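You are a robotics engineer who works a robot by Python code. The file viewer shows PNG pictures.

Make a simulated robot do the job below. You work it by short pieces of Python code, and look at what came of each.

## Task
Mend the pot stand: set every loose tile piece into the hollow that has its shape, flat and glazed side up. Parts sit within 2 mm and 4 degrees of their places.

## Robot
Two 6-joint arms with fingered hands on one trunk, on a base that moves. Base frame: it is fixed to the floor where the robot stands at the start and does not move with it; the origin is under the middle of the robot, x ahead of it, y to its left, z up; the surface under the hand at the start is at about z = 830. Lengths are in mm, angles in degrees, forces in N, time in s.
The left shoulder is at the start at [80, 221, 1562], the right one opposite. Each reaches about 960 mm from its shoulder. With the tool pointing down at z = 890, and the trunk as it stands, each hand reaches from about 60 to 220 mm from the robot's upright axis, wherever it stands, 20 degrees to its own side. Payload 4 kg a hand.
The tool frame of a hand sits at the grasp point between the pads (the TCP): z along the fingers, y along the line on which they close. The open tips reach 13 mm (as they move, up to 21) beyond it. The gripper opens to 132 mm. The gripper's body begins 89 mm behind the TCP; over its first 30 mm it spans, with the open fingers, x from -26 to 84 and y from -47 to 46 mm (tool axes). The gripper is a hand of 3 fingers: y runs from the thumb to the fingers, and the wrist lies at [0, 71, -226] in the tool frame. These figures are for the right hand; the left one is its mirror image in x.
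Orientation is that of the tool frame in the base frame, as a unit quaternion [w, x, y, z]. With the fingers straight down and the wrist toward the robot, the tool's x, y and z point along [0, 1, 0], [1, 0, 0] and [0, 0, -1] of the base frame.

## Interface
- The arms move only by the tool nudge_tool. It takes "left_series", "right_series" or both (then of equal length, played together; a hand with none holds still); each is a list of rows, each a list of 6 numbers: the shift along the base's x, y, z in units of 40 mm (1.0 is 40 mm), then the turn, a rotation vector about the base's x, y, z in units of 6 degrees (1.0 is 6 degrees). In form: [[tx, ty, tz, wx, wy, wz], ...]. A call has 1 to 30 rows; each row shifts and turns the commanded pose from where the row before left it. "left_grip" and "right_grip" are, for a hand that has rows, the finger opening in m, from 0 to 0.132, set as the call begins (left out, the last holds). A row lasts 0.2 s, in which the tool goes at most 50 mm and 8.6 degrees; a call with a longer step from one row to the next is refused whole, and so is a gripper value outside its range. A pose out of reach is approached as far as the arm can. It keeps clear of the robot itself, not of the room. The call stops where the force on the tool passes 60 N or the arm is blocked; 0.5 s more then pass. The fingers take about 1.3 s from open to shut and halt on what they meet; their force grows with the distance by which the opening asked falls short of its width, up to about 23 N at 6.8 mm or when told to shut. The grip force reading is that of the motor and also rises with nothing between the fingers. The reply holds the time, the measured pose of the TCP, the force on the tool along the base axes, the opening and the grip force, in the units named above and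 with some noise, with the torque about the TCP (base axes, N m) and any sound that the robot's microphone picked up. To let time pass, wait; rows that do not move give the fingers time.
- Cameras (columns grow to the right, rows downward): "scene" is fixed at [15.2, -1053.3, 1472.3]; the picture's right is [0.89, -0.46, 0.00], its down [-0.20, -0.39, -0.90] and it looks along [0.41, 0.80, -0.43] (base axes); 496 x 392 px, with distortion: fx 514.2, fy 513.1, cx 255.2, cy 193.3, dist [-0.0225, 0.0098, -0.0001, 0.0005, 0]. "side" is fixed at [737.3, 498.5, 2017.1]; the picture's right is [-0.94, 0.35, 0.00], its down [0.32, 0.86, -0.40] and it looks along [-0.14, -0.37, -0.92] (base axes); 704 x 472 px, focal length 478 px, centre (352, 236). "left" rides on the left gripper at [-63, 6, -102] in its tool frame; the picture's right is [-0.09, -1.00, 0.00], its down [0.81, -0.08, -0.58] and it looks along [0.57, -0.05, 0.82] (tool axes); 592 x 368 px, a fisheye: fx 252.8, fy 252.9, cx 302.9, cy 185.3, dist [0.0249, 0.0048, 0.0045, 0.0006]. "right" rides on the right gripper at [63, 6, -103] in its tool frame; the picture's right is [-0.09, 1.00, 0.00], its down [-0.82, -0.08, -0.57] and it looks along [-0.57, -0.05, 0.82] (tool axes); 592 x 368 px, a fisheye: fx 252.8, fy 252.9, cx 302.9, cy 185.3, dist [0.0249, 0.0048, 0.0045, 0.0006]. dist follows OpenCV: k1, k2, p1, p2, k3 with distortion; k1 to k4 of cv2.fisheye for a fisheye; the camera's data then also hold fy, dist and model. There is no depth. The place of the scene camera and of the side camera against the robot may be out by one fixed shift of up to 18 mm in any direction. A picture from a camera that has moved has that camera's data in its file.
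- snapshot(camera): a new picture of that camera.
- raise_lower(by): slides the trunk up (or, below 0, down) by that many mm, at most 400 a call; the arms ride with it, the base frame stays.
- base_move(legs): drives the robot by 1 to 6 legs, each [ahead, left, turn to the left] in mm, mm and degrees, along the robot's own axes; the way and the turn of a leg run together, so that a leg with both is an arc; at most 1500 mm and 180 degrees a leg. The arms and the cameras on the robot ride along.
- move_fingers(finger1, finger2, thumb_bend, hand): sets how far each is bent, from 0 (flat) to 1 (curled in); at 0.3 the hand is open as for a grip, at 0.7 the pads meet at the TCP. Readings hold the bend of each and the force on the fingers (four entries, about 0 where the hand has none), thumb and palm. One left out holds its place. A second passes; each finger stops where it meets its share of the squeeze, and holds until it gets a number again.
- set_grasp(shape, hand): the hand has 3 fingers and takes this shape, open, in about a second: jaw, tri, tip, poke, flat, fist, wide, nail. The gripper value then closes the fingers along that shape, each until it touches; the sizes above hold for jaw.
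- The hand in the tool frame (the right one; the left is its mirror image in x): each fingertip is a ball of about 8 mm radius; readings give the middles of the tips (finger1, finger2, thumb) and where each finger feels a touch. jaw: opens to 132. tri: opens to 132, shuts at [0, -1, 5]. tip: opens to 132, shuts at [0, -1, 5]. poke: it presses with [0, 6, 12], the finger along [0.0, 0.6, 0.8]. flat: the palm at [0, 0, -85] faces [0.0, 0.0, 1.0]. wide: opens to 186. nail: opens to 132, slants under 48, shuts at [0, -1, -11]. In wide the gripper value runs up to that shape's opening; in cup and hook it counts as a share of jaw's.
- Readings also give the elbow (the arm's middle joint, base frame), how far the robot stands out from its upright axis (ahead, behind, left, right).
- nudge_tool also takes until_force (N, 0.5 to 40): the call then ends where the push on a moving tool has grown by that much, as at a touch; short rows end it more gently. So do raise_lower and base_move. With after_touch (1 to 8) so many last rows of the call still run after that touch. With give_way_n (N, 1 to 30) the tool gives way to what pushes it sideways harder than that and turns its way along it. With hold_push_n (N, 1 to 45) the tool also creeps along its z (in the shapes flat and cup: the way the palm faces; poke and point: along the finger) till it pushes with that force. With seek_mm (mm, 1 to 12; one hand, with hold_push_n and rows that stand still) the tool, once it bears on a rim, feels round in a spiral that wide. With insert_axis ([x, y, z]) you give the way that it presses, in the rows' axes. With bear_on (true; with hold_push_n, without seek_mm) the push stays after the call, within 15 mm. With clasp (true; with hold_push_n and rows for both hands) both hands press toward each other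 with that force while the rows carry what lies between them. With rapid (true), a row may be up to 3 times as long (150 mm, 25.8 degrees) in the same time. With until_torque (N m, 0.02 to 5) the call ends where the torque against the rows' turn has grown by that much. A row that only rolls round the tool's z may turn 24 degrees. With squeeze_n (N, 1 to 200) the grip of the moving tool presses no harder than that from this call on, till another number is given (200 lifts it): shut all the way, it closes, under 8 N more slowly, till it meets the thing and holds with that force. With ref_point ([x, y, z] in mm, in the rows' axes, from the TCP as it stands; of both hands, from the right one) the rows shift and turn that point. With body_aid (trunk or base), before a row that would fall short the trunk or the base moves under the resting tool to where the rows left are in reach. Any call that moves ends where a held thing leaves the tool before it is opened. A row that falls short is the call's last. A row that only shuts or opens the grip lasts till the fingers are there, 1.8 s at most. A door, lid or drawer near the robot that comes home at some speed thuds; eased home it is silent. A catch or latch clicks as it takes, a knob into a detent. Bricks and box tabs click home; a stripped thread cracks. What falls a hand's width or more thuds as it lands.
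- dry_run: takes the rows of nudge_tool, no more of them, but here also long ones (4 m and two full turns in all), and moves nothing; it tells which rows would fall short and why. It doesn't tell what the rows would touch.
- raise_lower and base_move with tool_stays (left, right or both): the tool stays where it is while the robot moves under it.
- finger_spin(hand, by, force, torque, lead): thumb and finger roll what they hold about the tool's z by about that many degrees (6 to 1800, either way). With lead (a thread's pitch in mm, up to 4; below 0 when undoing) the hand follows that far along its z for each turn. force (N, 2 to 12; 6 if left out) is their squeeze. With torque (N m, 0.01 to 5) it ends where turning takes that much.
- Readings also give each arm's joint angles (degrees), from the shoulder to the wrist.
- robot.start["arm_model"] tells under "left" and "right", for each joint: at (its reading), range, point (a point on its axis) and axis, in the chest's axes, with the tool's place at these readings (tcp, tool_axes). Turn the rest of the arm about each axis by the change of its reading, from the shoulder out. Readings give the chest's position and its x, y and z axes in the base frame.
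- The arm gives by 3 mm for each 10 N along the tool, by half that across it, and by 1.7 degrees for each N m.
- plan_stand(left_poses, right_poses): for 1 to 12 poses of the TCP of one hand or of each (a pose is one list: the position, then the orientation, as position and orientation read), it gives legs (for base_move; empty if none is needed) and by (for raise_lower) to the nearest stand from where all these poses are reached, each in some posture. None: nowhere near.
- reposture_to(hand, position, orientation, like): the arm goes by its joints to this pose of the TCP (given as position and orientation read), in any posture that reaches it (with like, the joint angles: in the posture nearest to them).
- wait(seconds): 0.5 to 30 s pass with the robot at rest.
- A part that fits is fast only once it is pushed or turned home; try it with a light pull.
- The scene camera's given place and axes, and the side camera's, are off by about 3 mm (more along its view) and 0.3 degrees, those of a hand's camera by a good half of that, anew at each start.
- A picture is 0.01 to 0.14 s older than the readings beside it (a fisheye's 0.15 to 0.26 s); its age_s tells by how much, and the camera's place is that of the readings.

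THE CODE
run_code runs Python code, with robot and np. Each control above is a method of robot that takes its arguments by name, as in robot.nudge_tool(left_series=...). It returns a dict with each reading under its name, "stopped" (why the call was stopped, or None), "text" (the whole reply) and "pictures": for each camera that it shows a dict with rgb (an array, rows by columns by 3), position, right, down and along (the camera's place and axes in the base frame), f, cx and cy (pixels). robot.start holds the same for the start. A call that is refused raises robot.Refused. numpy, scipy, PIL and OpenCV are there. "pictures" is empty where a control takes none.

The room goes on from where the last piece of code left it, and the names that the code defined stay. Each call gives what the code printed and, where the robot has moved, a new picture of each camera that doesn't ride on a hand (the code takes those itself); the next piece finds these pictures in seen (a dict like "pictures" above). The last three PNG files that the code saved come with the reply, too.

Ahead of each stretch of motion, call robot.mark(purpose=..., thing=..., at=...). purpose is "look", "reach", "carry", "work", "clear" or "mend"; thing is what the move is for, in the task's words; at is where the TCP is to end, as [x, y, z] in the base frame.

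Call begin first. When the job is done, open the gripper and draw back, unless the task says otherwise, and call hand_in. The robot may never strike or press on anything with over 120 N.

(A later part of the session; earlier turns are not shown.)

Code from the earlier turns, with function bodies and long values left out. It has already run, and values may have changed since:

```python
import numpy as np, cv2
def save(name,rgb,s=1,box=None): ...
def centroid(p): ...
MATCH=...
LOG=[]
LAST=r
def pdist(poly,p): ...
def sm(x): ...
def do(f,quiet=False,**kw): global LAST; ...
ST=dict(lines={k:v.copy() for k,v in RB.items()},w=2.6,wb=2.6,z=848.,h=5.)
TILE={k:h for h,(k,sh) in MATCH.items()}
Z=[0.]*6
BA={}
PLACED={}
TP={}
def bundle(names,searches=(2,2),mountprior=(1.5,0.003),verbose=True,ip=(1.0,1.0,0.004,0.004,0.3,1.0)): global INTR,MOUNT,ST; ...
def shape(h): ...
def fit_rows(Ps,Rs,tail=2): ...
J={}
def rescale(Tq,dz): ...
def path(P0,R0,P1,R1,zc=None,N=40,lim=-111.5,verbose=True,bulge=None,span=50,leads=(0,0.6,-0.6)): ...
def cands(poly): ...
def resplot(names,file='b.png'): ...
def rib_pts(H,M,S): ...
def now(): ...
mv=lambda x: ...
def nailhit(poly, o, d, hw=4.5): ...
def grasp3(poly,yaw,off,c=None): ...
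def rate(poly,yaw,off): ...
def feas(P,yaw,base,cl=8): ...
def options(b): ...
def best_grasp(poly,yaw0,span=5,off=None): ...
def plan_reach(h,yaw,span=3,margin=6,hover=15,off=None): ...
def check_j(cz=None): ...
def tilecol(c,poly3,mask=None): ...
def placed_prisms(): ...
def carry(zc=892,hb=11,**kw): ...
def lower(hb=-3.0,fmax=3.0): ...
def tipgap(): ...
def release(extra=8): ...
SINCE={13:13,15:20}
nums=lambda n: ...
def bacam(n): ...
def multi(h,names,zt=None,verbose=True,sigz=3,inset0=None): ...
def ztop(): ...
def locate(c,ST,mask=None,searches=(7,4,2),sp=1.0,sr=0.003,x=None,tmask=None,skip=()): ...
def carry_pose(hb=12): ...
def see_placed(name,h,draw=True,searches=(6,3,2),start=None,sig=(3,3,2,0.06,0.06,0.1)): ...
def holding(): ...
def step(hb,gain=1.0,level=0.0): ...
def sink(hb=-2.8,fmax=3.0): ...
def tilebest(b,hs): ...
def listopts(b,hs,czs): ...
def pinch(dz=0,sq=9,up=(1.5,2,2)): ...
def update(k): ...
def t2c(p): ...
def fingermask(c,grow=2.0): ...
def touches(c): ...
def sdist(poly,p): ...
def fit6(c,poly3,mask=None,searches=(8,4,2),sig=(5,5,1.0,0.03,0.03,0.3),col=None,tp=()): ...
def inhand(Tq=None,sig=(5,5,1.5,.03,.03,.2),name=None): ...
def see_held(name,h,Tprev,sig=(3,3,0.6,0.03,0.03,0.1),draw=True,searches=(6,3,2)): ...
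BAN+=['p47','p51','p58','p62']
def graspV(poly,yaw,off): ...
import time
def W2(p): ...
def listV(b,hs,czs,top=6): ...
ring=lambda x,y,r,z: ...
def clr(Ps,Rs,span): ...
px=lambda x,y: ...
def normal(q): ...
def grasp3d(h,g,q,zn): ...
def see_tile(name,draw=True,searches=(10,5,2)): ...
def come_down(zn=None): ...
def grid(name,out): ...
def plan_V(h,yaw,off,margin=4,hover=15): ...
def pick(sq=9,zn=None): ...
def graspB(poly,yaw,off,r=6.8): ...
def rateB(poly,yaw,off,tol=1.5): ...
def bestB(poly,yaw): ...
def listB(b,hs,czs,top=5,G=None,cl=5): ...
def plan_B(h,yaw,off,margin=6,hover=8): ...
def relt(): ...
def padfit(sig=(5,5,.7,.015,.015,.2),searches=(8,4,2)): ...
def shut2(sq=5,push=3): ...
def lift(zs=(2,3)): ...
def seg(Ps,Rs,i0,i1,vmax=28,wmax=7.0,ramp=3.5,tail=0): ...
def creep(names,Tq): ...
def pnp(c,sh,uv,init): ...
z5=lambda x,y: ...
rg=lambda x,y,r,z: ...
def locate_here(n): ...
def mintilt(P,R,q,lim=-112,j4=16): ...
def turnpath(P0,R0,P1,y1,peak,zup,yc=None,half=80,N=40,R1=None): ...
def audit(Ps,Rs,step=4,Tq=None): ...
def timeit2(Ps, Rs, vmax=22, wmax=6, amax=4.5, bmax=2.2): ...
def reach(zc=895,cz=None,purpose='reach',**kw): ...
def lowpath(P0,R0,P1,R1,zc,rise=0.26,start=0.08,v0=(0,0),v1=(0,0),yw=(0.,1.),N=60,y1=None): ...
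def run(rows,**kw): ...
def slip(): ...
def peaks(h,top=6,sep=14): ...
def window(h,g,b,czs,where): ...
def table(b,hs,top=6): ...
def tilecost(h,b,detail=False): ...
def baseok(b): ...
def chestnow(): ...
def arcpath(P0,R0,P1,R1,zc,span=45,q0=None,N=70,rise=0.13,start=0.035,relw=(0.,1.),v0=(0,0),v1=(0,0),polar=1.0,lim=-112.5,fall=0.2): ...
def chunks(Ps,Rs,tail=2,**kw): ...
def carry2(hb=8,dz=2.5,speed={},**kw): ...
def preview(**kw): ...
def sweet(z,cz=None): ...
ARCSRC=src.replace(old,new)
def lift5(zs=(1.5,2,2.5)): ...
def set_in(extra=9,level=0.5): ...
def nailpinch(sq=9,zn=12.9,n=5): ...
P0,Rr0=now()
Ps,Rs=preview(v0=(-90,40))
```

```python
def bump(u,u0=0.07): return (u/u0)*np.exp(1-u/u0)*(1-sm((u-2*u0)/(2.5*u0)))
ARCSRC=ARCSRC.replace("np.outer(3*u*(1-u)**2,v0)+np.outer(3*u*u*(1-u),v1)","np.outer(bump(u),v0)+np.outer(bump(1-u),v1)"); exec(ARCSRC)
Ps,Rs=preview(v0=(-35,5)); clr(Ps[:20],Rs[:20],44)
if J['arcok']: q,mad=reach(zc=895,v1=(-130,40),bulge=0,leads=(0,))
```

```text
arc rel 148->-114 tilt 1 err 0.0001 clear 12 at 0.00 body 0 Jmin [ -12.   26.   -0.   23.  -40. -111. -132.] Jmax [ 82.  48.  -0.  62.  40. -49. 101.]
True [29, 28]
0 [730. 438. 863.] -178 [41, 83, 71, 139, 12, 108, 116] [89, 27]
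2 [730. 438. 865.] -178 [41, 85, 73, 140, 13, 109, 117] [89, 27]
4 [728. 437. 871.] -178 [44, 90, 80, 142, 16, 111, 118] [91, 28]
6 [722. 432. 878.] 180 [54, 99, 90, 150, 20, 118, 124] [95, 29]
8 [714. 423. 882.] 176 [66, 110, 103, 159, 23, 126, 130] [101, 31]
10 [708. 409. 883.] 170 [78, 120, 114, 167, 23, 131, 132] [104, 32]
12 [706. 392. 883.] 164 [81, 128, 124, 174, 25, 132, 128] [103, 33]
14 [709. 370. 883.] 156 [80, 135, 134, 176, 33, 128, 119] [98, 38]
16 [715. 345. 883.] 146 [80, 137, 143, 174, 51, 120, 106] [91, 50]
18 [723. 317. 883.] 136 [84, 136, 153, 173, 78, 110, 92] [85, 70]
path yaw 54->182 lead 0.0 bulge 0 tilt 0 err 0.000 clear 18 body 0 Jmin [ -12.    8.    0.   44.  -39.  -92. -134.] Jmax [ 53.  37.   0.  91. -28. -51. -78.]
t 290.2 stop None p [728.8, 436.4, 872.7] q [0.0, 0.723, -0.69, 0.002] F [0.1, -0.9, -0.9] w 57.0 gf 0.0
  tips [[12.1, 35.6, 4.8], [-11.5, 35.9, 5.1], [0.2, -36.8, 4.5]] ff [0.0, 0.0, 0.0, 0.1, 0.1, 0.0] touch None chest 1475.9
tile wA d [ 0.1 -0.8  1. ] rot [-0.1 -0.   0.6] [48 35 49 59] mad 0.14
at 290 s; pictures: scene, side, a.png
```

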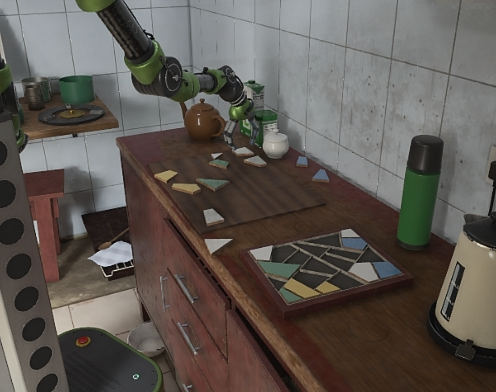

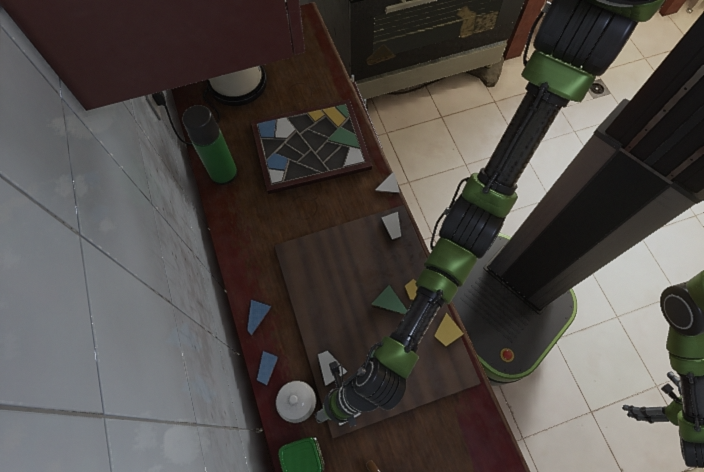

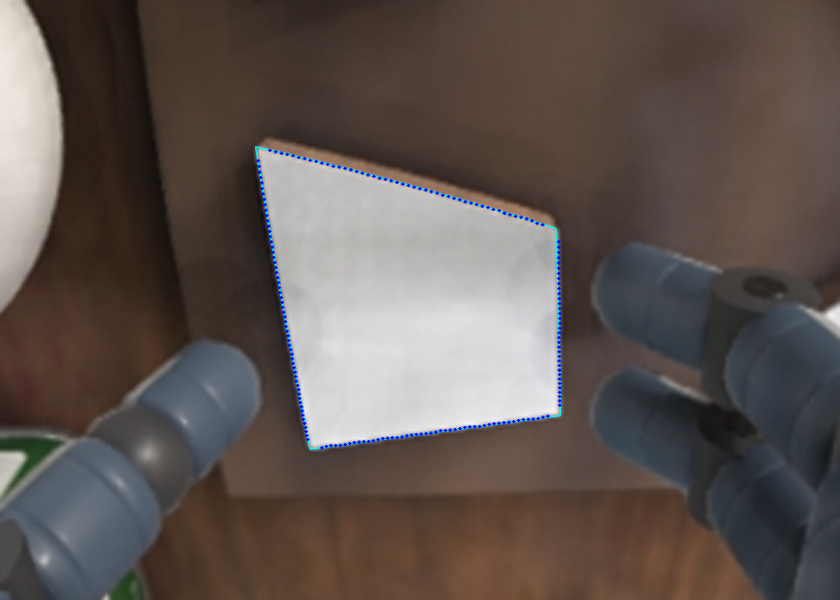

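```python
if nailpinch(sq=9,zn=12.6): lift5()
```

```text
down d [-1.9  1.4  0.1] [0.  0.1 0. ] z 12.66 [48 26 49 59] mad 0.11 ff [0.0, 0.1, 0.0, 0.0, 0.0, 0.0] z read 859.2
t 293.2 stop None p [731.0, 435.3, 860.1] q [0.001, 0.723, -0.691, 0.0] F [-0.9, 0.1, 0.0] w 36.5 gf 9.3
  tips [[11.6, 26.0, 4.3], [-12.1, 25.8, 5.6], [-0.3, -25.5, 2.8]] ff [3.8, 3.7, 0.0, 0.0, 5.9, 0.0] touch [[8.8, 26.3, 13.6], [-12.5, 25.8, 14.4], [-3.0, -26.7, 14.1]] chest 1475.9
   rel [[-2.8, 0.3, 9.3], [-0.4, 0.0, 8.8], [-2.7, -1.2, 11.3]] ff [3.8 3.7 5.9]
   meanF [-0.59, -0.06, 2.7]
held d [ 0.7 -1.8  0.1] [ 0.2  0.1 -0.4] top z under tips [13.9 14.1 13.8] [45  0 45 31] mad 0.10 touch off [ 0.7 -0.3  0.4]
nails engaged True
t 294.3 stop None p [730.3, 434.4, 865.0] q [0.001, 0.723, -0.691, 0.001] F [-0.7, -0.2, -0.3] w 36.1 gf 8.7
  tips [[11.6, 26.0, 4.3], [-12.1, 25.8, 5.6], [-0.3, -25.5, 2.8]] ff [3.7, 3.4, 0.0, 0.1, 6.0, 0.1] touch [[8.4, 25.4, 14.1], [-12.5, 25.8, 14.3], [-3.6, -26.8, 13.7]] chest 1475.9
   rel [[-3.2, -0.6, 9.8], [-0.4, 0.0, 8.7], [-3.3, -1.3, 10.9]] ff [3.7 3.4 6. ]
held d [-0.1 -0.   0.5] [ 0.2 -0.4 -0.1] top z under tips [14.6 14.6 14.2] [45  0 45 31] mad 0.12 touch off [-0.2 -0.2  0.4]
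holding True
at 294 s; pictures: scene, side, c.png
```

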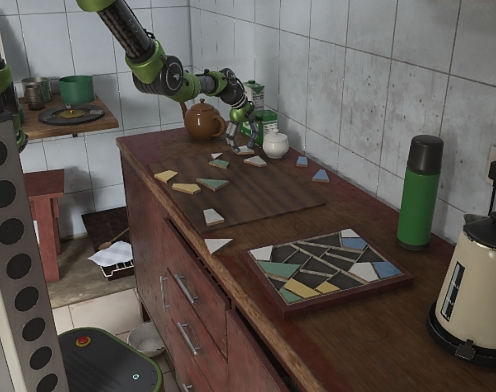

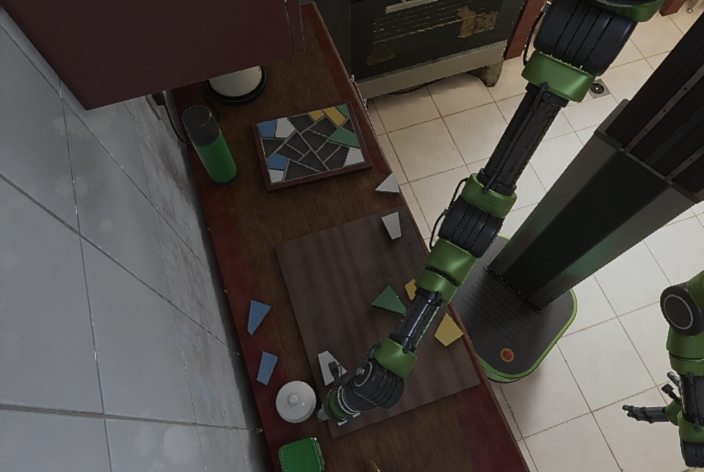

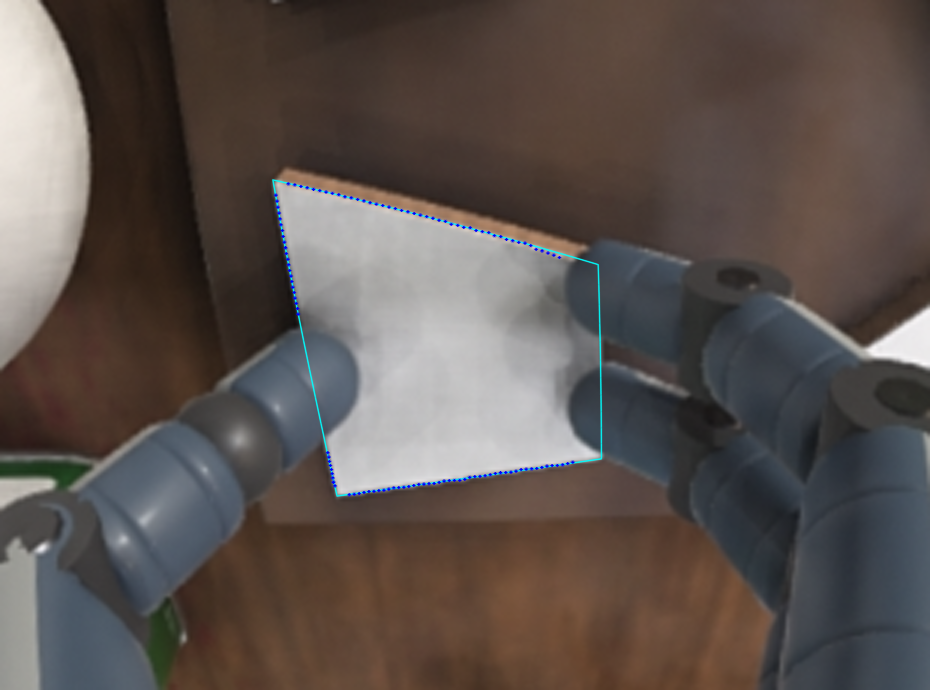

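```python
J['Tq']=rescale(J['Tq'],-0.5); carry2(hb=8,v0=(-35,5))
```

```text
arc rel 149->-114 tilt 2 err 0.0001 clear 13 at 0.00 body 0 Jmin [ -12.   26.    0.   26.  -40. -111. -133.] Jmax [ 82.  47.   0.  62.  40. -49. 101.]
[28, 28]
t 301.0 stop None p [752.2, -6.1, 883.9] q [0.014, 0.684, 0.729, 0.009] F [0.7, -0.2, -0.6] w 35.8 gf 9.1
  tips [[11.6, 26.0, 4.3], [-12.1, 25.8, 5.6], [-0.3, -25.5, 2.8]] ff [3.1, 3.1, 0.1, 0.0, 5.9, 0.0] touch [[8.9, 25.5, 14.1], [-13.8, 25.7, 13.9], [-3.4, -26.9, 14.1]] chest 1476.3
t 306.6 stop None p [578.4, -355.3, 880.2] q [0.001, 0.8, -0.6, -0.001] F [-0.9, -0.3, -0.2] w 35.4 gf 9.1
  tips [[11.6, 26.0, 4.3], [-12.1, 25.8, 5.6], [-0.3, -25.5, 2.8]] ff [3.0, 2.9, 0.1, 0.0, 5.8, 0.1] touch [[8.7, 26.9, 13.8], [-15.3, 26.4, 14.0], [-3.6, -27.2, 13.5]] chest 1476.0
   rel [[-2.9, 0.9, 9.5], [-3.2, 0.6, 8.4], [-3.3, -1.7, 10.7]] ff [3.  2.9 5.8]
p119 in hand d [-0.11  0.13  0.1 ] [0.1 0.3 0.1] [44  0 45 29] mad 0.18 ztool 14.0 | cam [0.8 1.9 1. ] 715 171 mad 0.18
   need [ 0.84 -0.24] dyaw -0.06 tilt [-0.5 -0. ] hb [8.4 7.9 8.  8.5] gaps [0.8 0.8 1.5 2.3] tcp [ 578.5 -353.   881.4] ff [3.  2.9 5.8]
at 307 s; pictures: scene, side, a.png
```

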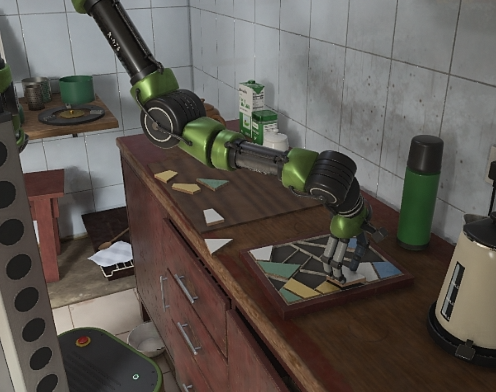

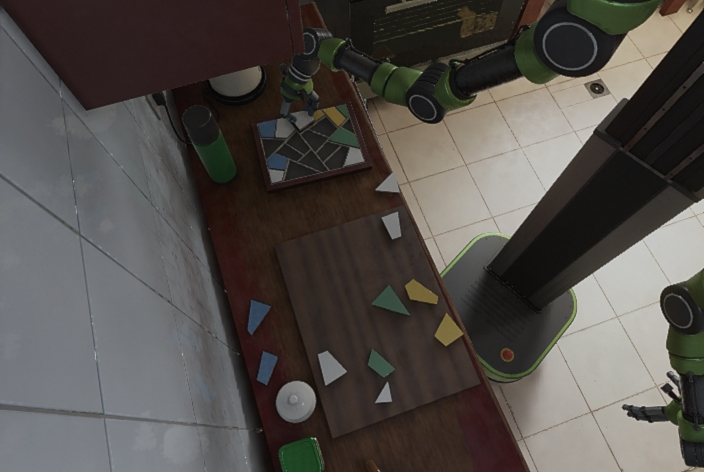

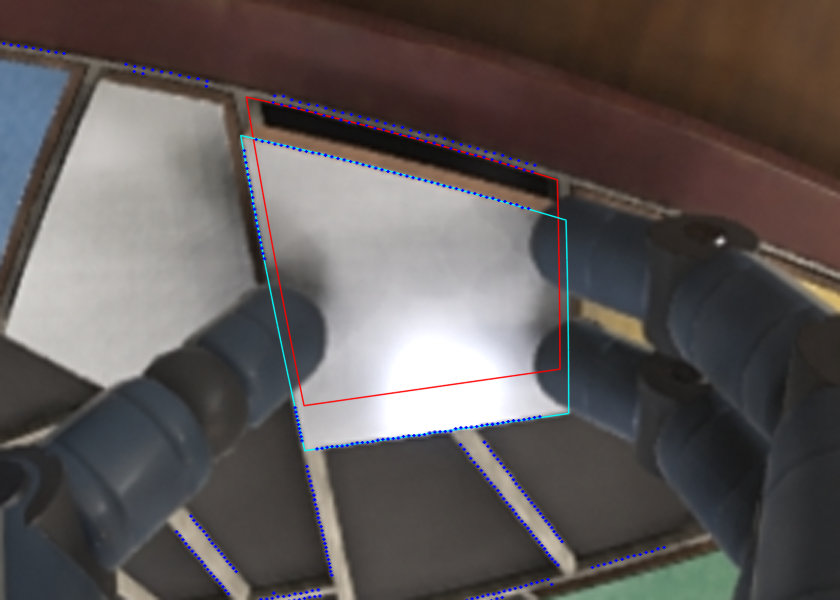

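```python
d=set_in()
```

```text
p120 in hand d [-0.02  0.04  0.04] [-0.   0.1 -0.2] [43  0 45 30] mad 0.09 ztool 14.0 | cam [-0.4  2.   0.1] 687 163 mad 0.17
   need [0.67 0.8 ] dyaw 0.02 tilt [-0.4  0. ] hb [2.2 1.9 2.  2.4] gaps [1.8 0.7 0.5 2.5] tcp [ 578.7 -354.1  875.3] ff [3.1 2.8 5.8]
   cmd [ 0.94 -0.23 -6.24 -0.02  0.27 -0.06] got [ 0.26 -1.03 -6.08]
p121 in hand d [-0.04 -0.15  0.03] [0.1 0.  0.3] [44  0 45 29] mad 0.18 ztool 14.1 | cam [-0.5  1.1  0.7] 745 156 mad 0.18
   need [-0.5  -0.17] dyaw 0.36 tilt [-0.5  0. ] hb [1.7 1.3 1.4 1.8] gaps [1.2 2.2 1.4 1. ] tcp [ 579.8 -353.2  874.7] ff [3.1 2.7 5.7]
   cmd [ 0.51  0.6  -0.38  0.   -0.    0.01] got [ 1.02  0.9  -0.55]
p122 in hand d [-0.08  0.04  0.15] [-0.   0.  -0.2] [44  0 46 29] mad 0.11 ztool 14.2 | cam [-0.5  1.9  0.1] 709 156 mad 0.19
   need [-0.76 -0.23] dyaw 0.15 tilt [-0.4 -0. ] hb [-2.6 -3.  -2.9 -2.5] gaps [1.3 2.4 1.6 0.8] tcp [ 580.1 -353.2  870.6] ff [3.1 2.8 5.8]
   sunk got [ 0.34 -0.03 -4.12]
t 312.0 stop None p [581.0, -354.4, 879.9] q [0.002, 0.8, -0.6, -0.001] F [-0.4, -0.5, -0.5] w 44.2 gf 0.0
  tips [[11.6, 29.5, 4.9], [-12.0, 29.4, 4.8], [0.1, -31.9, 3.3]] ff [0.0, 0.0, 0.0, 0.1, 0.1, 0.1] touch None chest 1476.0
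p123 H12 free: d [ 0.61  0.56 -0.46] [1.4 0.8 0.3] res 0.13 | flat: d [0.54 0.38] yaw -0.2 res 0.25 [47 10 50 51] | ribs 766 169 mad 0.20
at 312 s; pictures: scene, side, a.png, b.png
```

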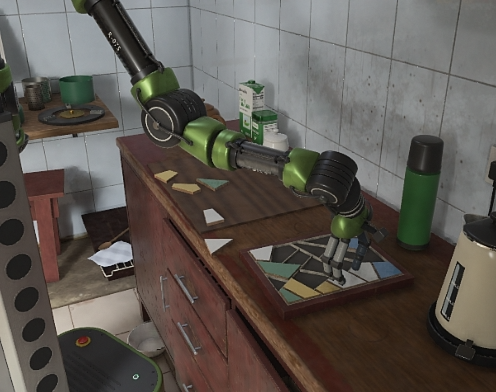

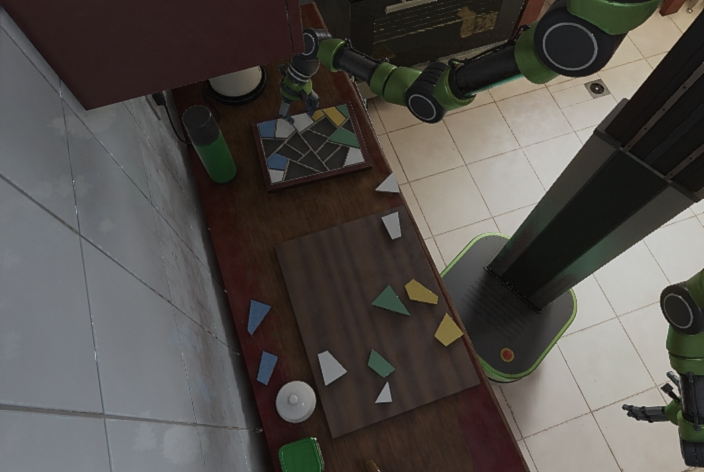

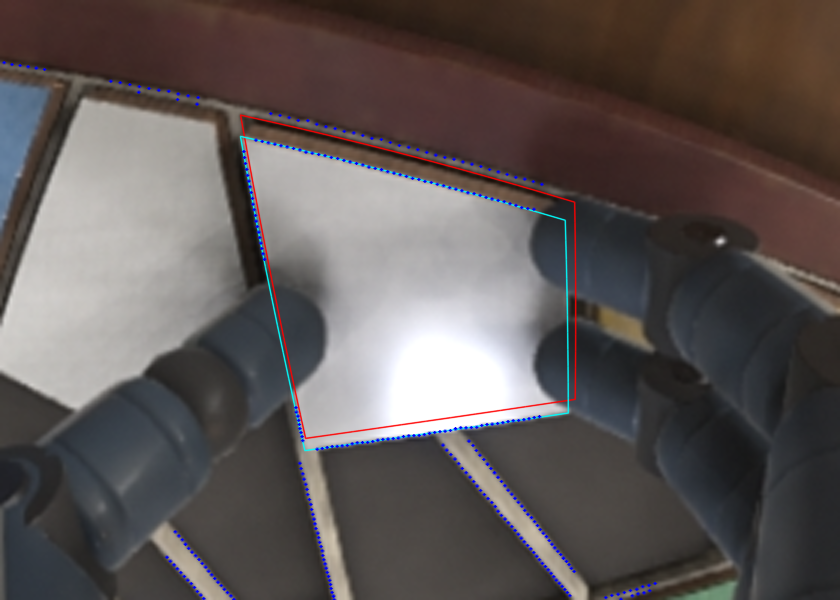

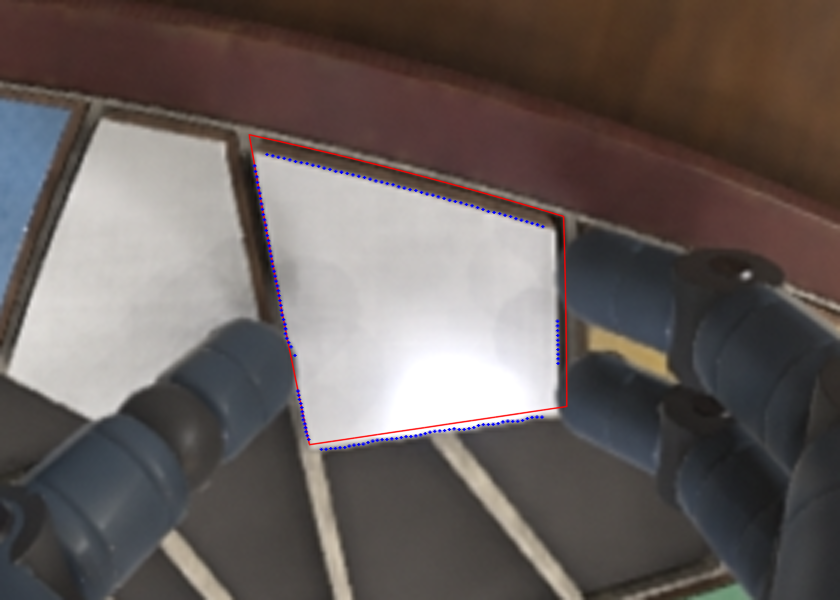

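```python
t0_=time.time(); print(BAN)
for n_ in ('p66','p70','p87','p99','p102','p110','p114','p119','p123'):
    if n_ in BA and n_ not in BAN: BAN.append(n_)
ST0={h:shape(h).copy() for h in MATCH}
bundle(BAN,searches=(2,2),ip=(0.5,0.5,0.002,0.002,0.3,1.0),verbose=False); print(time.time()-t0_,'max change',max(np.abs(shape(h)-ST0[h]).max() for h in MATCH).round(2),ST['z'],ST['w'])
for h in PLACED:
    q_,x_=multi(h,[n for n in BAN if nums(n)>=SINCE[h]])
print(time.time()-t0_)
```

```text
['r0', 'p1', 'p9', 'p13', 'p17', 'p20', 'p24', 'p25', 'p32', 'p37', 'p41', 'p47', 'p51', 'p58', 'p62']
z 850.48 w 2.46 wb 1.38 h 4.88 mount [-0.31  0.45 -0.87] [-0.03 -0.18 -0.12] intr [-0.1291 -0.6959  0.0013 -0.0007 -0.0544  0.0604]
17.156638860702515 max change 0.68 850.475211589898 2.4623510472404524
H13 views 13 dxy [ 0.46 -0.08] ztop 854.33 tilt [-0.3 -0. ] yaw 0.1 inset -0.09 mad 0.26
H15 views 6 dxy [-0.25  0.3 ] ztop 854.60 tilt [0.  0.9] yaw -0.3 inset -0.03 mad 0.14
H1 views 13 dxy [1.04 0.28] ztop 854.36 tilt [0.7 0.2] yaw 0.3 inset 0.01 mad 0.16
H14 views 8 dxy [0.22 0.39] ztop 854.66 tilt [-0.3  1.2] yaw -0.3 inset 0.01 mad 0.21
H17 views 7 dxy [ 0.44 -0.72] ztop 854.72 tilt [ 0.2 -0.1] yaw 0.0 inset -0.04 mad 0.31
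H5 views 7 dxy [ 0.43 -0.03] ztop 854.26 tilt [ 0.7 -0.6] yaw -0.5 inset 0.05 mad 0.22
H10 views 6 dxy [-0.75 -0.74] ztop 854.84 tilt [ 0.4 -0.1] yaw 0.4 inset 0.09 mad 0.30
H11 views 5 dxy [-0.42 -0.09] ztop 854.57 tilt [-0.1  0. ] yaw 0.4 inset -0.03 mad 0.29
H6 views 1 dxy [-0.39 -0.1 ] ztop 854.43 tilt [ 1.  -0.7] yaw 0.4 inset -0.01 mad 0.14
H12 views 1 dxy [0.71 0.49] ztop 854.04 tilt [1.4 0.9] yaw 0.4 inset 0.02 mad 0.13
38.06158375740051
at 312 s; pictures: none, as the robot has not moved
```

```python
def drawg(h,gs,name='a.png',sc=5):
    im=np.full((520,440*len(gs),3),255,np.uint8)
    for j,g in enumerate(gs):
        d_=np.array([np.cos(np.radians(g['yaw'])),np.sin(np.radians(g['yaw']))]); e_=np.array([-d_[1],d_[0]]); T=(shape(h)-g['mid'])@np.array([d_,e_]).T
        W_=lambda p:(int(220+440*j+p[0]*sc),int(260-p[1]*sc))
        cv2.polylines(im,[np.array([W_(p) for p in T],np.int32)],True,(0,0,0),1,cv2.LINE_AA); cv2.circle(im,W_(centroid(T)),3,(255,0,0),-1)
        for x_,sg in ((12,1),(-12,1),(0,-1)):
            hh=nailhit(T,np.array([0,x_]),np.array([sg,0.]))
            if hh is None: continue
            y_=sg*hh[0]; cv2.line(im,W_((y_,x_-4.5)),W_((y_,x_+4.5)),(0,0,255),3); cv2.circle(im,W_((y_+sg*(1.0 if sg>0 else -1.2),x_)),8*sc,(0,160,0),1,cv2.LINE_AA)
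        cv2.putText(im,'%d/%.1f w%.0f'%(g['yaw'],g['off'],g['w']),(440*j+20,30),0,0.7,(0,0,0),2)
    save(name,im)
gs=[]
for y in (-96,-94,-92,-90):
    for o in (6,8,10,12):
        g=graspV(shape(4),y,o); print(y,o,'w %.1f ang %.0f ds %.1f'%(g['w'],g['ang'],g['ds']),np.round(g['nang']),g['edges'])
drawg(4,[graspV(shape(4),-94,o) for o in (7,9,11)])
```

```text
-96 6 w 61.3 ang 13 ds 13.4 [ 0. 39.  1.] [-1, 1, 0]
-96 8 w 59.9 ang 14 ds 10.4 [65. 39.  1.] [2, 1, 0]
-96 10 w 55.6 ang 11 ds 4.4 [65. 39.  1.] [2, 1, 0]
-96 12 w 52.9 ang 10 ds -1.6 [65. 39.  1.] [2, 1, 0]
-94 6 w 61.4 ang 8 ds 13.0 [63. 41.  1.] [2, 1, 0]
-94 8 w 57.4 ang 7 ds 7.3 [63. 41.  1.] [2, 1, 0]
-94 10 w 53.3 ang 5 ds 1.5 [63. 41.  1.] [2, 1, 0]
-94 12 w 53.6 ang 7 ds -4.2 [63. 41.  1.] [2, 1, 0]
-92 6 w 59.2 ang 5 ds 10.0 [61. 43.  3.] [2, 1, 0]
-92 8 w 55.4 ang 3 ds 4.4 [61. 43.  3.] [2, 1, 0]
-92 10 w 52.8 ang 7 ds -1.1 [61. 43.  3.] [2, 1, 0]
-92 12 w 54.5 ang 10 ds -6.7 [61. 43.  3.] [2, 1, 0]
-90 6 w 57.3 ang 3 ds 7.2 [59. 45.  5.] [2, 1, 0]
-90 8 w 53.7 ang 7 ds 1.8 [59. 45.  5.] [2, 1, 0]
-90 10 w 53.8 ang 10 ds -3.6 [59. 45.  5.] [2, 1, 0]
-90 12 w 55.7 ang 13 ds -9.0 [59. 45.  5.] [2, 1, 0]
at 312 s; pictures: a.png
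```

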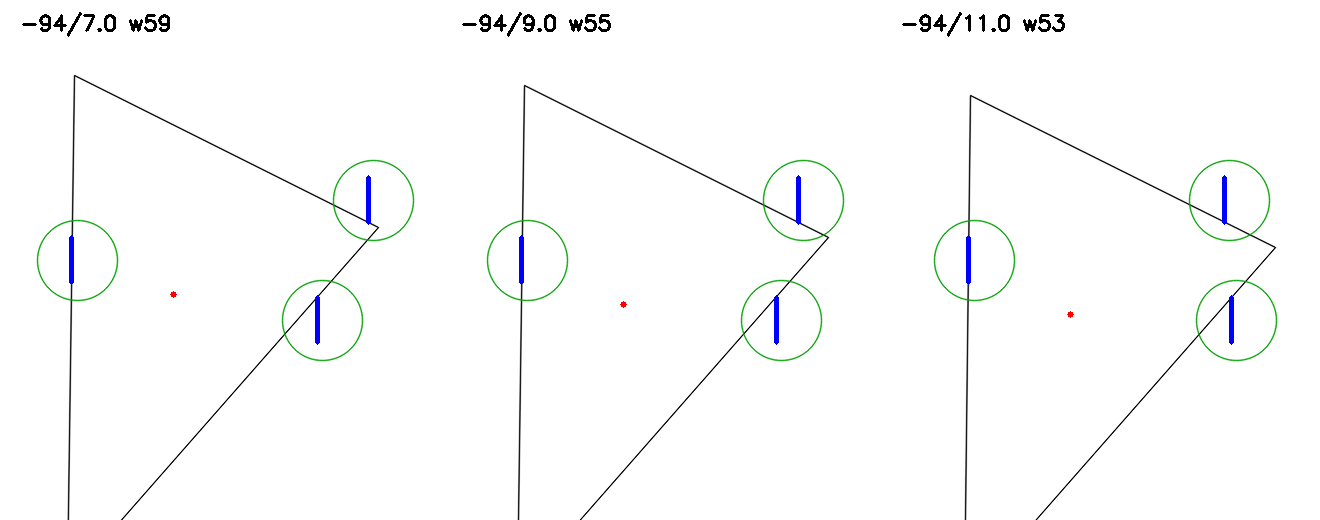

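```python
def tipclear():
    P,R=J['hover']; o=J['open']/2+8; tips=[P+R@np.array(t) for t in ([12,o,5],[-12,o,5],[0,-o,4])]; out=[]
    for k in TP:
        if k==J['k'] or TILE[k] in PLACED: continue
        d_=min(pdist(t[None,:2],TP[k])[0] if False else abs(sdist(TP[k],t[:2])) if False else cv2.pointPolygonTest(TP[k].astype(np.float32),(float(t[0]),float(t[1])),True)*-1 for t in tips)
        if d_<30: out.append((k,round(d_-8,1)))
    print('tips to other tiles',out); return out
plan_V(4,-94,10.2,margin=3); check_j(); tc=tipclear(); Ps,Rs=preview()
if J['arcok'] and all(v>3 for k_,v in tc): q,mad=reach(zc=893)
```

```text
gT yaw -94.0 off 10.2 w 52.9 ang 5 worst 5 ds 0.9 com -4.5 nang [63. 41.  1.] edges [2, 1, 0] cost 0
  hover True [  9. -12.   0. 107.  25. -64. 139.] clear 218 body 0
  pick True [  9. -12.   0. 105.  26. -62. 138.] clear 217 body 0
  over True [  65.   32.    0.   53.   33. -107.   58.] clear 72 body 0
  place True [  65.   33.    0.   49.   33. -104.   57.] clear 72 body 0
tips to other tiles [('y5', 16.1)]
arc rel -150->-61 tilt 0 err 0.0001 clear 72 at 1.00 body 0 Jmin [   9.  -11.    0.   52.   25. -107.   58.] Jmax [ 65.  32.   0. 108.  40. -63. 139.]
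True [21]
path yaw -164->-127 lead 0.0 bulge 0 tilt 0 err 0.000 clear 69 body 0 Jmin [  9. -13.   0.  58.  25. -85. 101.] Jmax [ 82.  28.   0. 112.  39. -64. 140.]
t 316.6 stop None p [543.7, 226.8, 872.1] q [0.003, 0.948, -0.317, 0.0] F [0.7, -0.7, -0.7] w 59.3 gf 0.1
  tips [[12.4, 38.0, 5.2], [-11.8, 36.7, 5.2], [0.3, -39.2, 4.2]] ff [0.0, 0.1, 0.1, 0.0, 0.1, 0.1] touch None chest 1475.4
tile gT d [-0.2  0.7 -0.6] rot [-0.  -0.   0.6] [77 88 51] mad 0.15
at 317 s; pictures: scene, side, a.png
```

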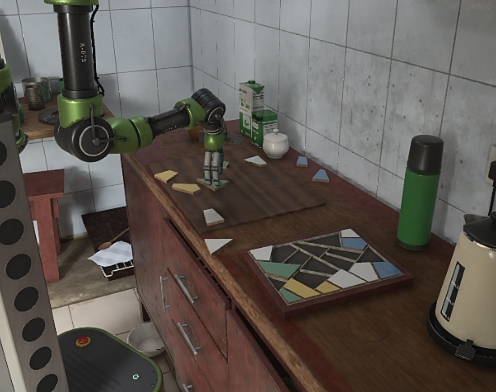

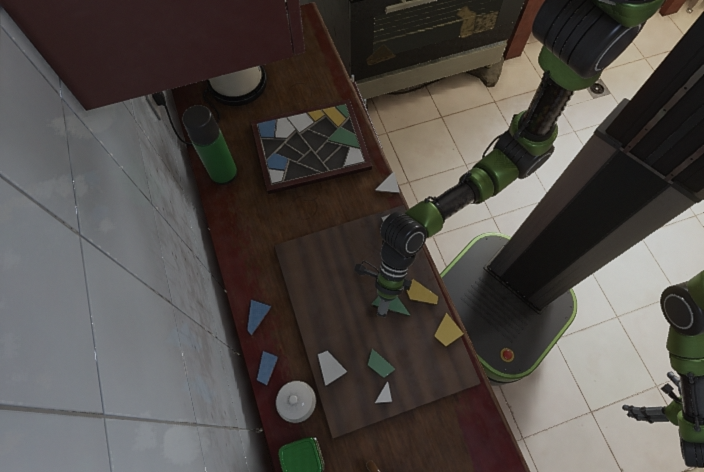

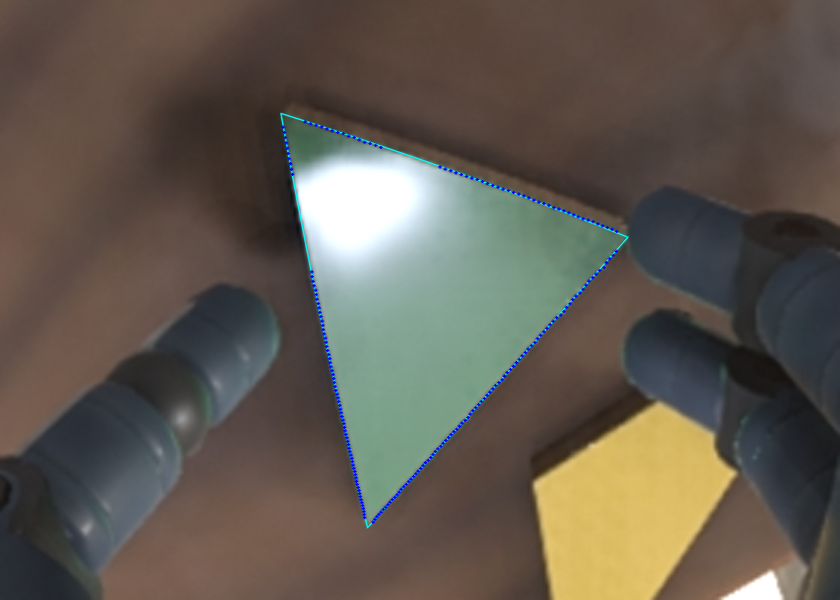

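```python
import inspect
if nailpinch(sq=9,zn=12.6): lift5()
print(LAST['text'])
```

```text
down d [ 0.  -0.6 -0.8] [ 0. -0. -0.] z 11.80 [82 89 42] mad 0.11 ff [0.0, 0.0, 0.1, 0.0, 0.1, 0.1] z read 854.9
t 320.2 stop None p [542.4, 228.6, 855.8] q [0.001, 0.95, -0.314, 0.005] F [0.2, -1.2, 3.2] w 41.8 gf 0.0
  tips [[11.9, 19.4, 6.0], [-12.0, 30.1, 5.2], [0.4, -36.1, 4.0]] ff [2.8, 0.0, 0.0, 0.1, 1.3, 0.1] touch [[7.2, 15.6, 10.1], None, [0.5, -29.8, 10.4]] chest 1475.4
   rel [[-4.7, -3.8, 4.1], None, [0.1, 6.3, 6.4]] ff [2.8 0.  1.3]
   meanF [-0.06, -0.47, 1.27]
held d [-2.6 -3.7 -1. ] [ 0.  -0.1  3.7] top z under tips [12.9 12.9 12.8] [67 77 16] mad 0.13 touch off []
nails engaged False
t: 320.2
left_position: [-36.3, 673.1, 697.7]
left_orientation: [0.108, 0.571, 0.793, -0.182]
left_force: [-0.8, 0.3, -0.3]
left_mean force: [0.13, -0.13, -0.15]
left_wrist_torque: [0.0, -0.03, 0.01]
left_gripper_width: 131.6
left_finger_force: 0.0
left_shape: jaw
left_bend: [0.3, 0.3, 0.3]
left_finger forces: [0.0, 0.0, 0.0, 0.0, 0.0, 0.1]
left_fingertips: [[-12.0, 74.0, 5.2], [12.1, 73.8, 5.9], [0.2, -74.9, 3.6]]
left_joint angles: [59.3, -1.3, 0.0, 60.1, -36.8, -99.3, -67.6]
left_elbow: [14.9, 512.3, 1099.8]
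right_position: [542.4, 228.6, 855.8]
right_orientation: [0.001, 0.95, -0.314, 0.005]
right_force: [0.2, -1.2, 3.2]
right_mean force: [-0.06, -0.47, 1.27]
right_wrist_torque: [-0.02, 0.0, 0.01]
right_gripper_width: 41.8
right_finger_force: 0.0
right_shape: tip
right_bend: [0.63, 0.56, 0.54]
right_finger forces: [2.8, 0.0, 0.0, 0.1, 1.3, 0.1]
right_fingertips: [[11.9, 19.4, 6.0], [-12.0, 30.1, 5.2], [0.4, -36.1, 4.0]]
right_touch: [[7.2, 15.6, 10.1], -, [0.5, -29.8, 10.4]]
right_joint angles: [9.6, -11.8, 0.0, 105.0, 25.9, -61.7, 136.6]
right_elbow: [169.4, 76.1, 1099.7]
right joints allow a turn about the tool's z of: [20.0, -80.0]
trunk travel left (down, up): [-728.0, 112.0]
robot x, y, heading: [37.0, 247.3, 25.9]
stands out: [513.0, 290.0, 542.0, 331.0]
chest position: [38.1, 251.5, 1475.4]
chest axes: [[0.8996, 0.4368, -0.0008], [-0.4368, 0.8996, -0.0004], [0.0006, 0.0007, 1.0]]
at 320 s; pictures: scene, side, c.png
```

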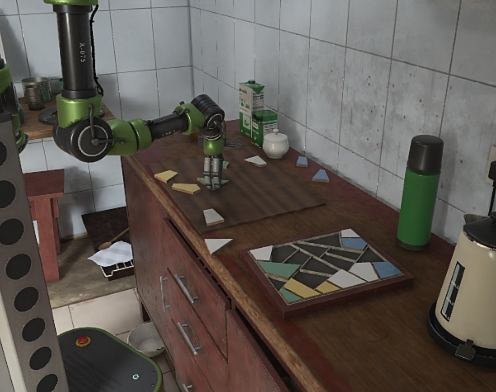

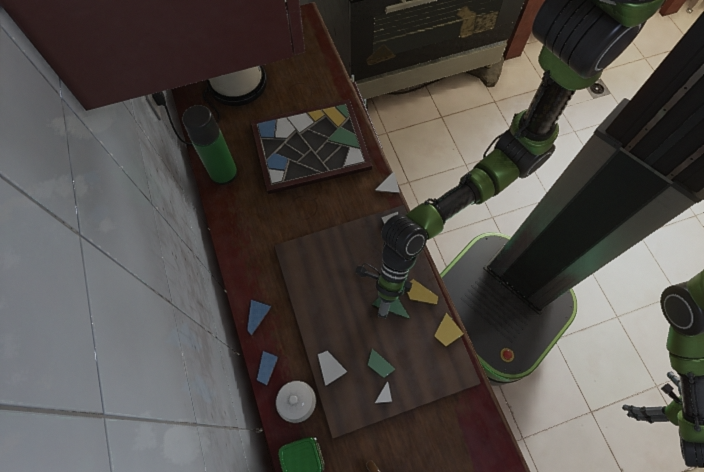

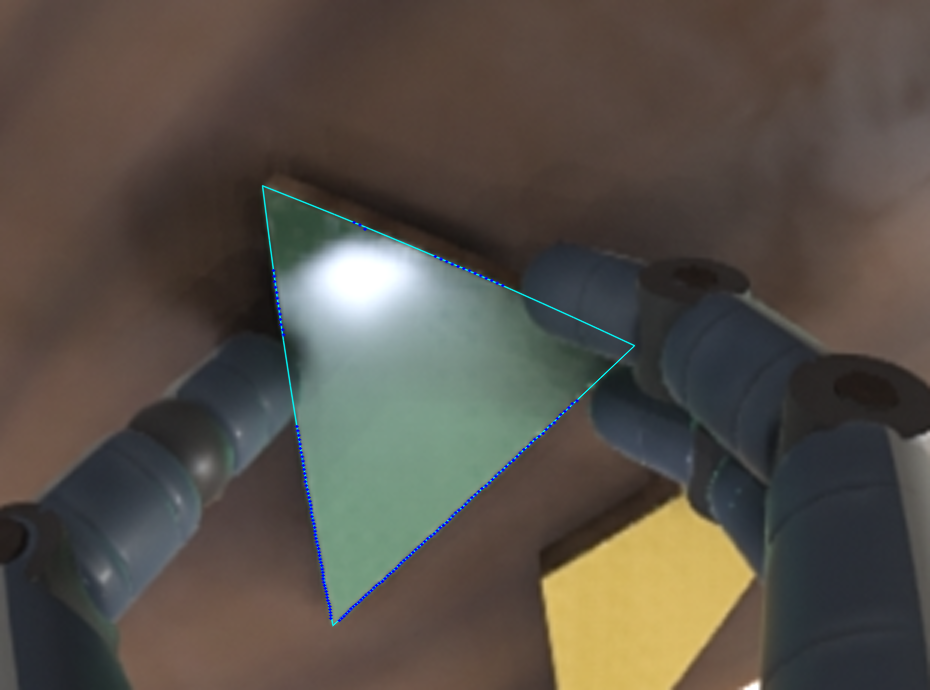

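```python
r=do(robot.nudge_tool,right_series=[Z]*3,hold_push_n=1.0); relt(); print('   meanF',r.get('right_mean force'))
inhand(sig=(4,4,1.5,.01,.01,.2))
print(J['Tq'].round(1))
```

```text
t 321.4 stop None p [542.7, 227.6, 858.8] q [0.0, 0.95, -0.314, 0.005] F [0.7, -2.2, 2.6] w 36.3 gf 5.7
  tips [[12.2, 9.7, 5.3], [-12.0, 27.6, 5.3], [-0.3, -34.3, 4.2]] ff [2.9, 0.7, 0.1, 0.0, 2.3, 0.0] touch [[7.4, 6.8, 11.9], [-7.5, 25.1, 11.3], [-0.4, -33.1, 11.0]] chest 1475.4
   rel [[-4.8, -2.9, 6.6], [4.5, -2.5, 6.0], [-0.1, 1.2, 6.8]] ff [2.9 0.7 2.3]
   meanF [0.21, -1.68, 3.12]
held d [-1.8 -3.7  0.7] [-0.2  0.1  2.1] top z under tips [13.5 13.5 13.6] [57 79  3] mad 0.16 touch off [-0.4 -0.9  0. ]
[[ 31.7 -30.1  13.6]
 [-70.3 -41.8  13.7]
 [ -5.2  27.6  13.5]]
at 321 s; pictures: scene, side, c.png
```

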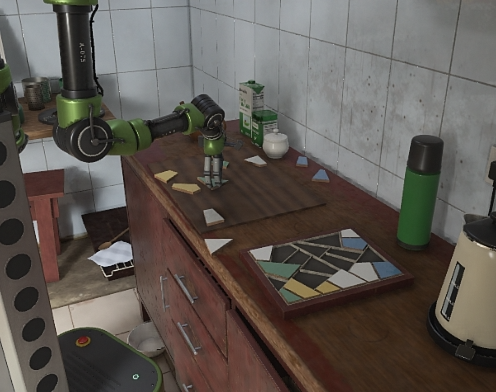

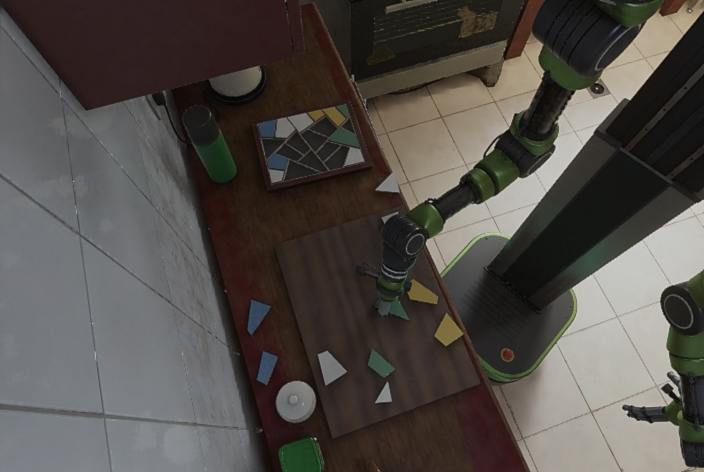

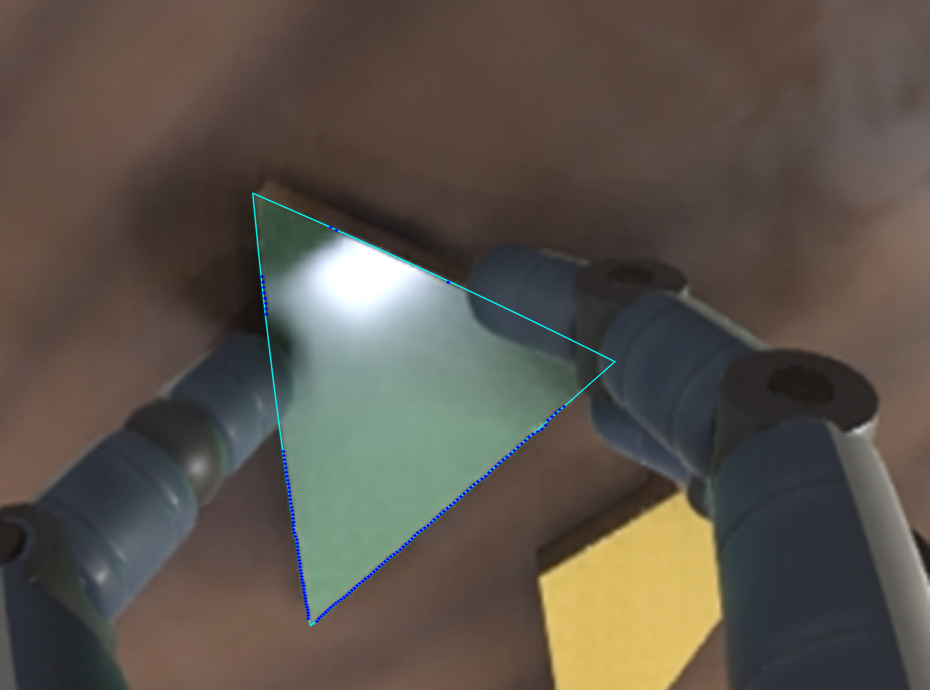

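```python
prev=None
for kw,r in LOG:
    t=r.get('right_touch')
    if t is None or all(x is None for x in t): continue
    tp=np.array(r['right_fingertips'])
    key=('hp' if 'hold_push_n' in kw else '')+('G' if 'right_grip' in kw else '')
    if key or prev:
        print('%.0f'%r['t'],key,r.get('right_shape'),'z %.1f'%r['right_position'][2],'gf %.1f'%r['right_finger_force'],'w %.1f'%r['right_gripper_width'],[None if x is None else (np.array(x)-p).round(1).tolist() for x,p in zip(t,tp)],[None if x is None else round(x[2],1) for x in t],np.array(r['right_finger forces'])[[0,1,4]], kw.get('squeeze_n'))
    prev=key
```

```text
Traceback (most recent call last):
  File "code179", line 2, in <module>
    for kw,r in LOG:
        ^^^^
ValueError: too many values to unpack (expected 2)
at 321 s; pictures: none, as the robot has not moved
```

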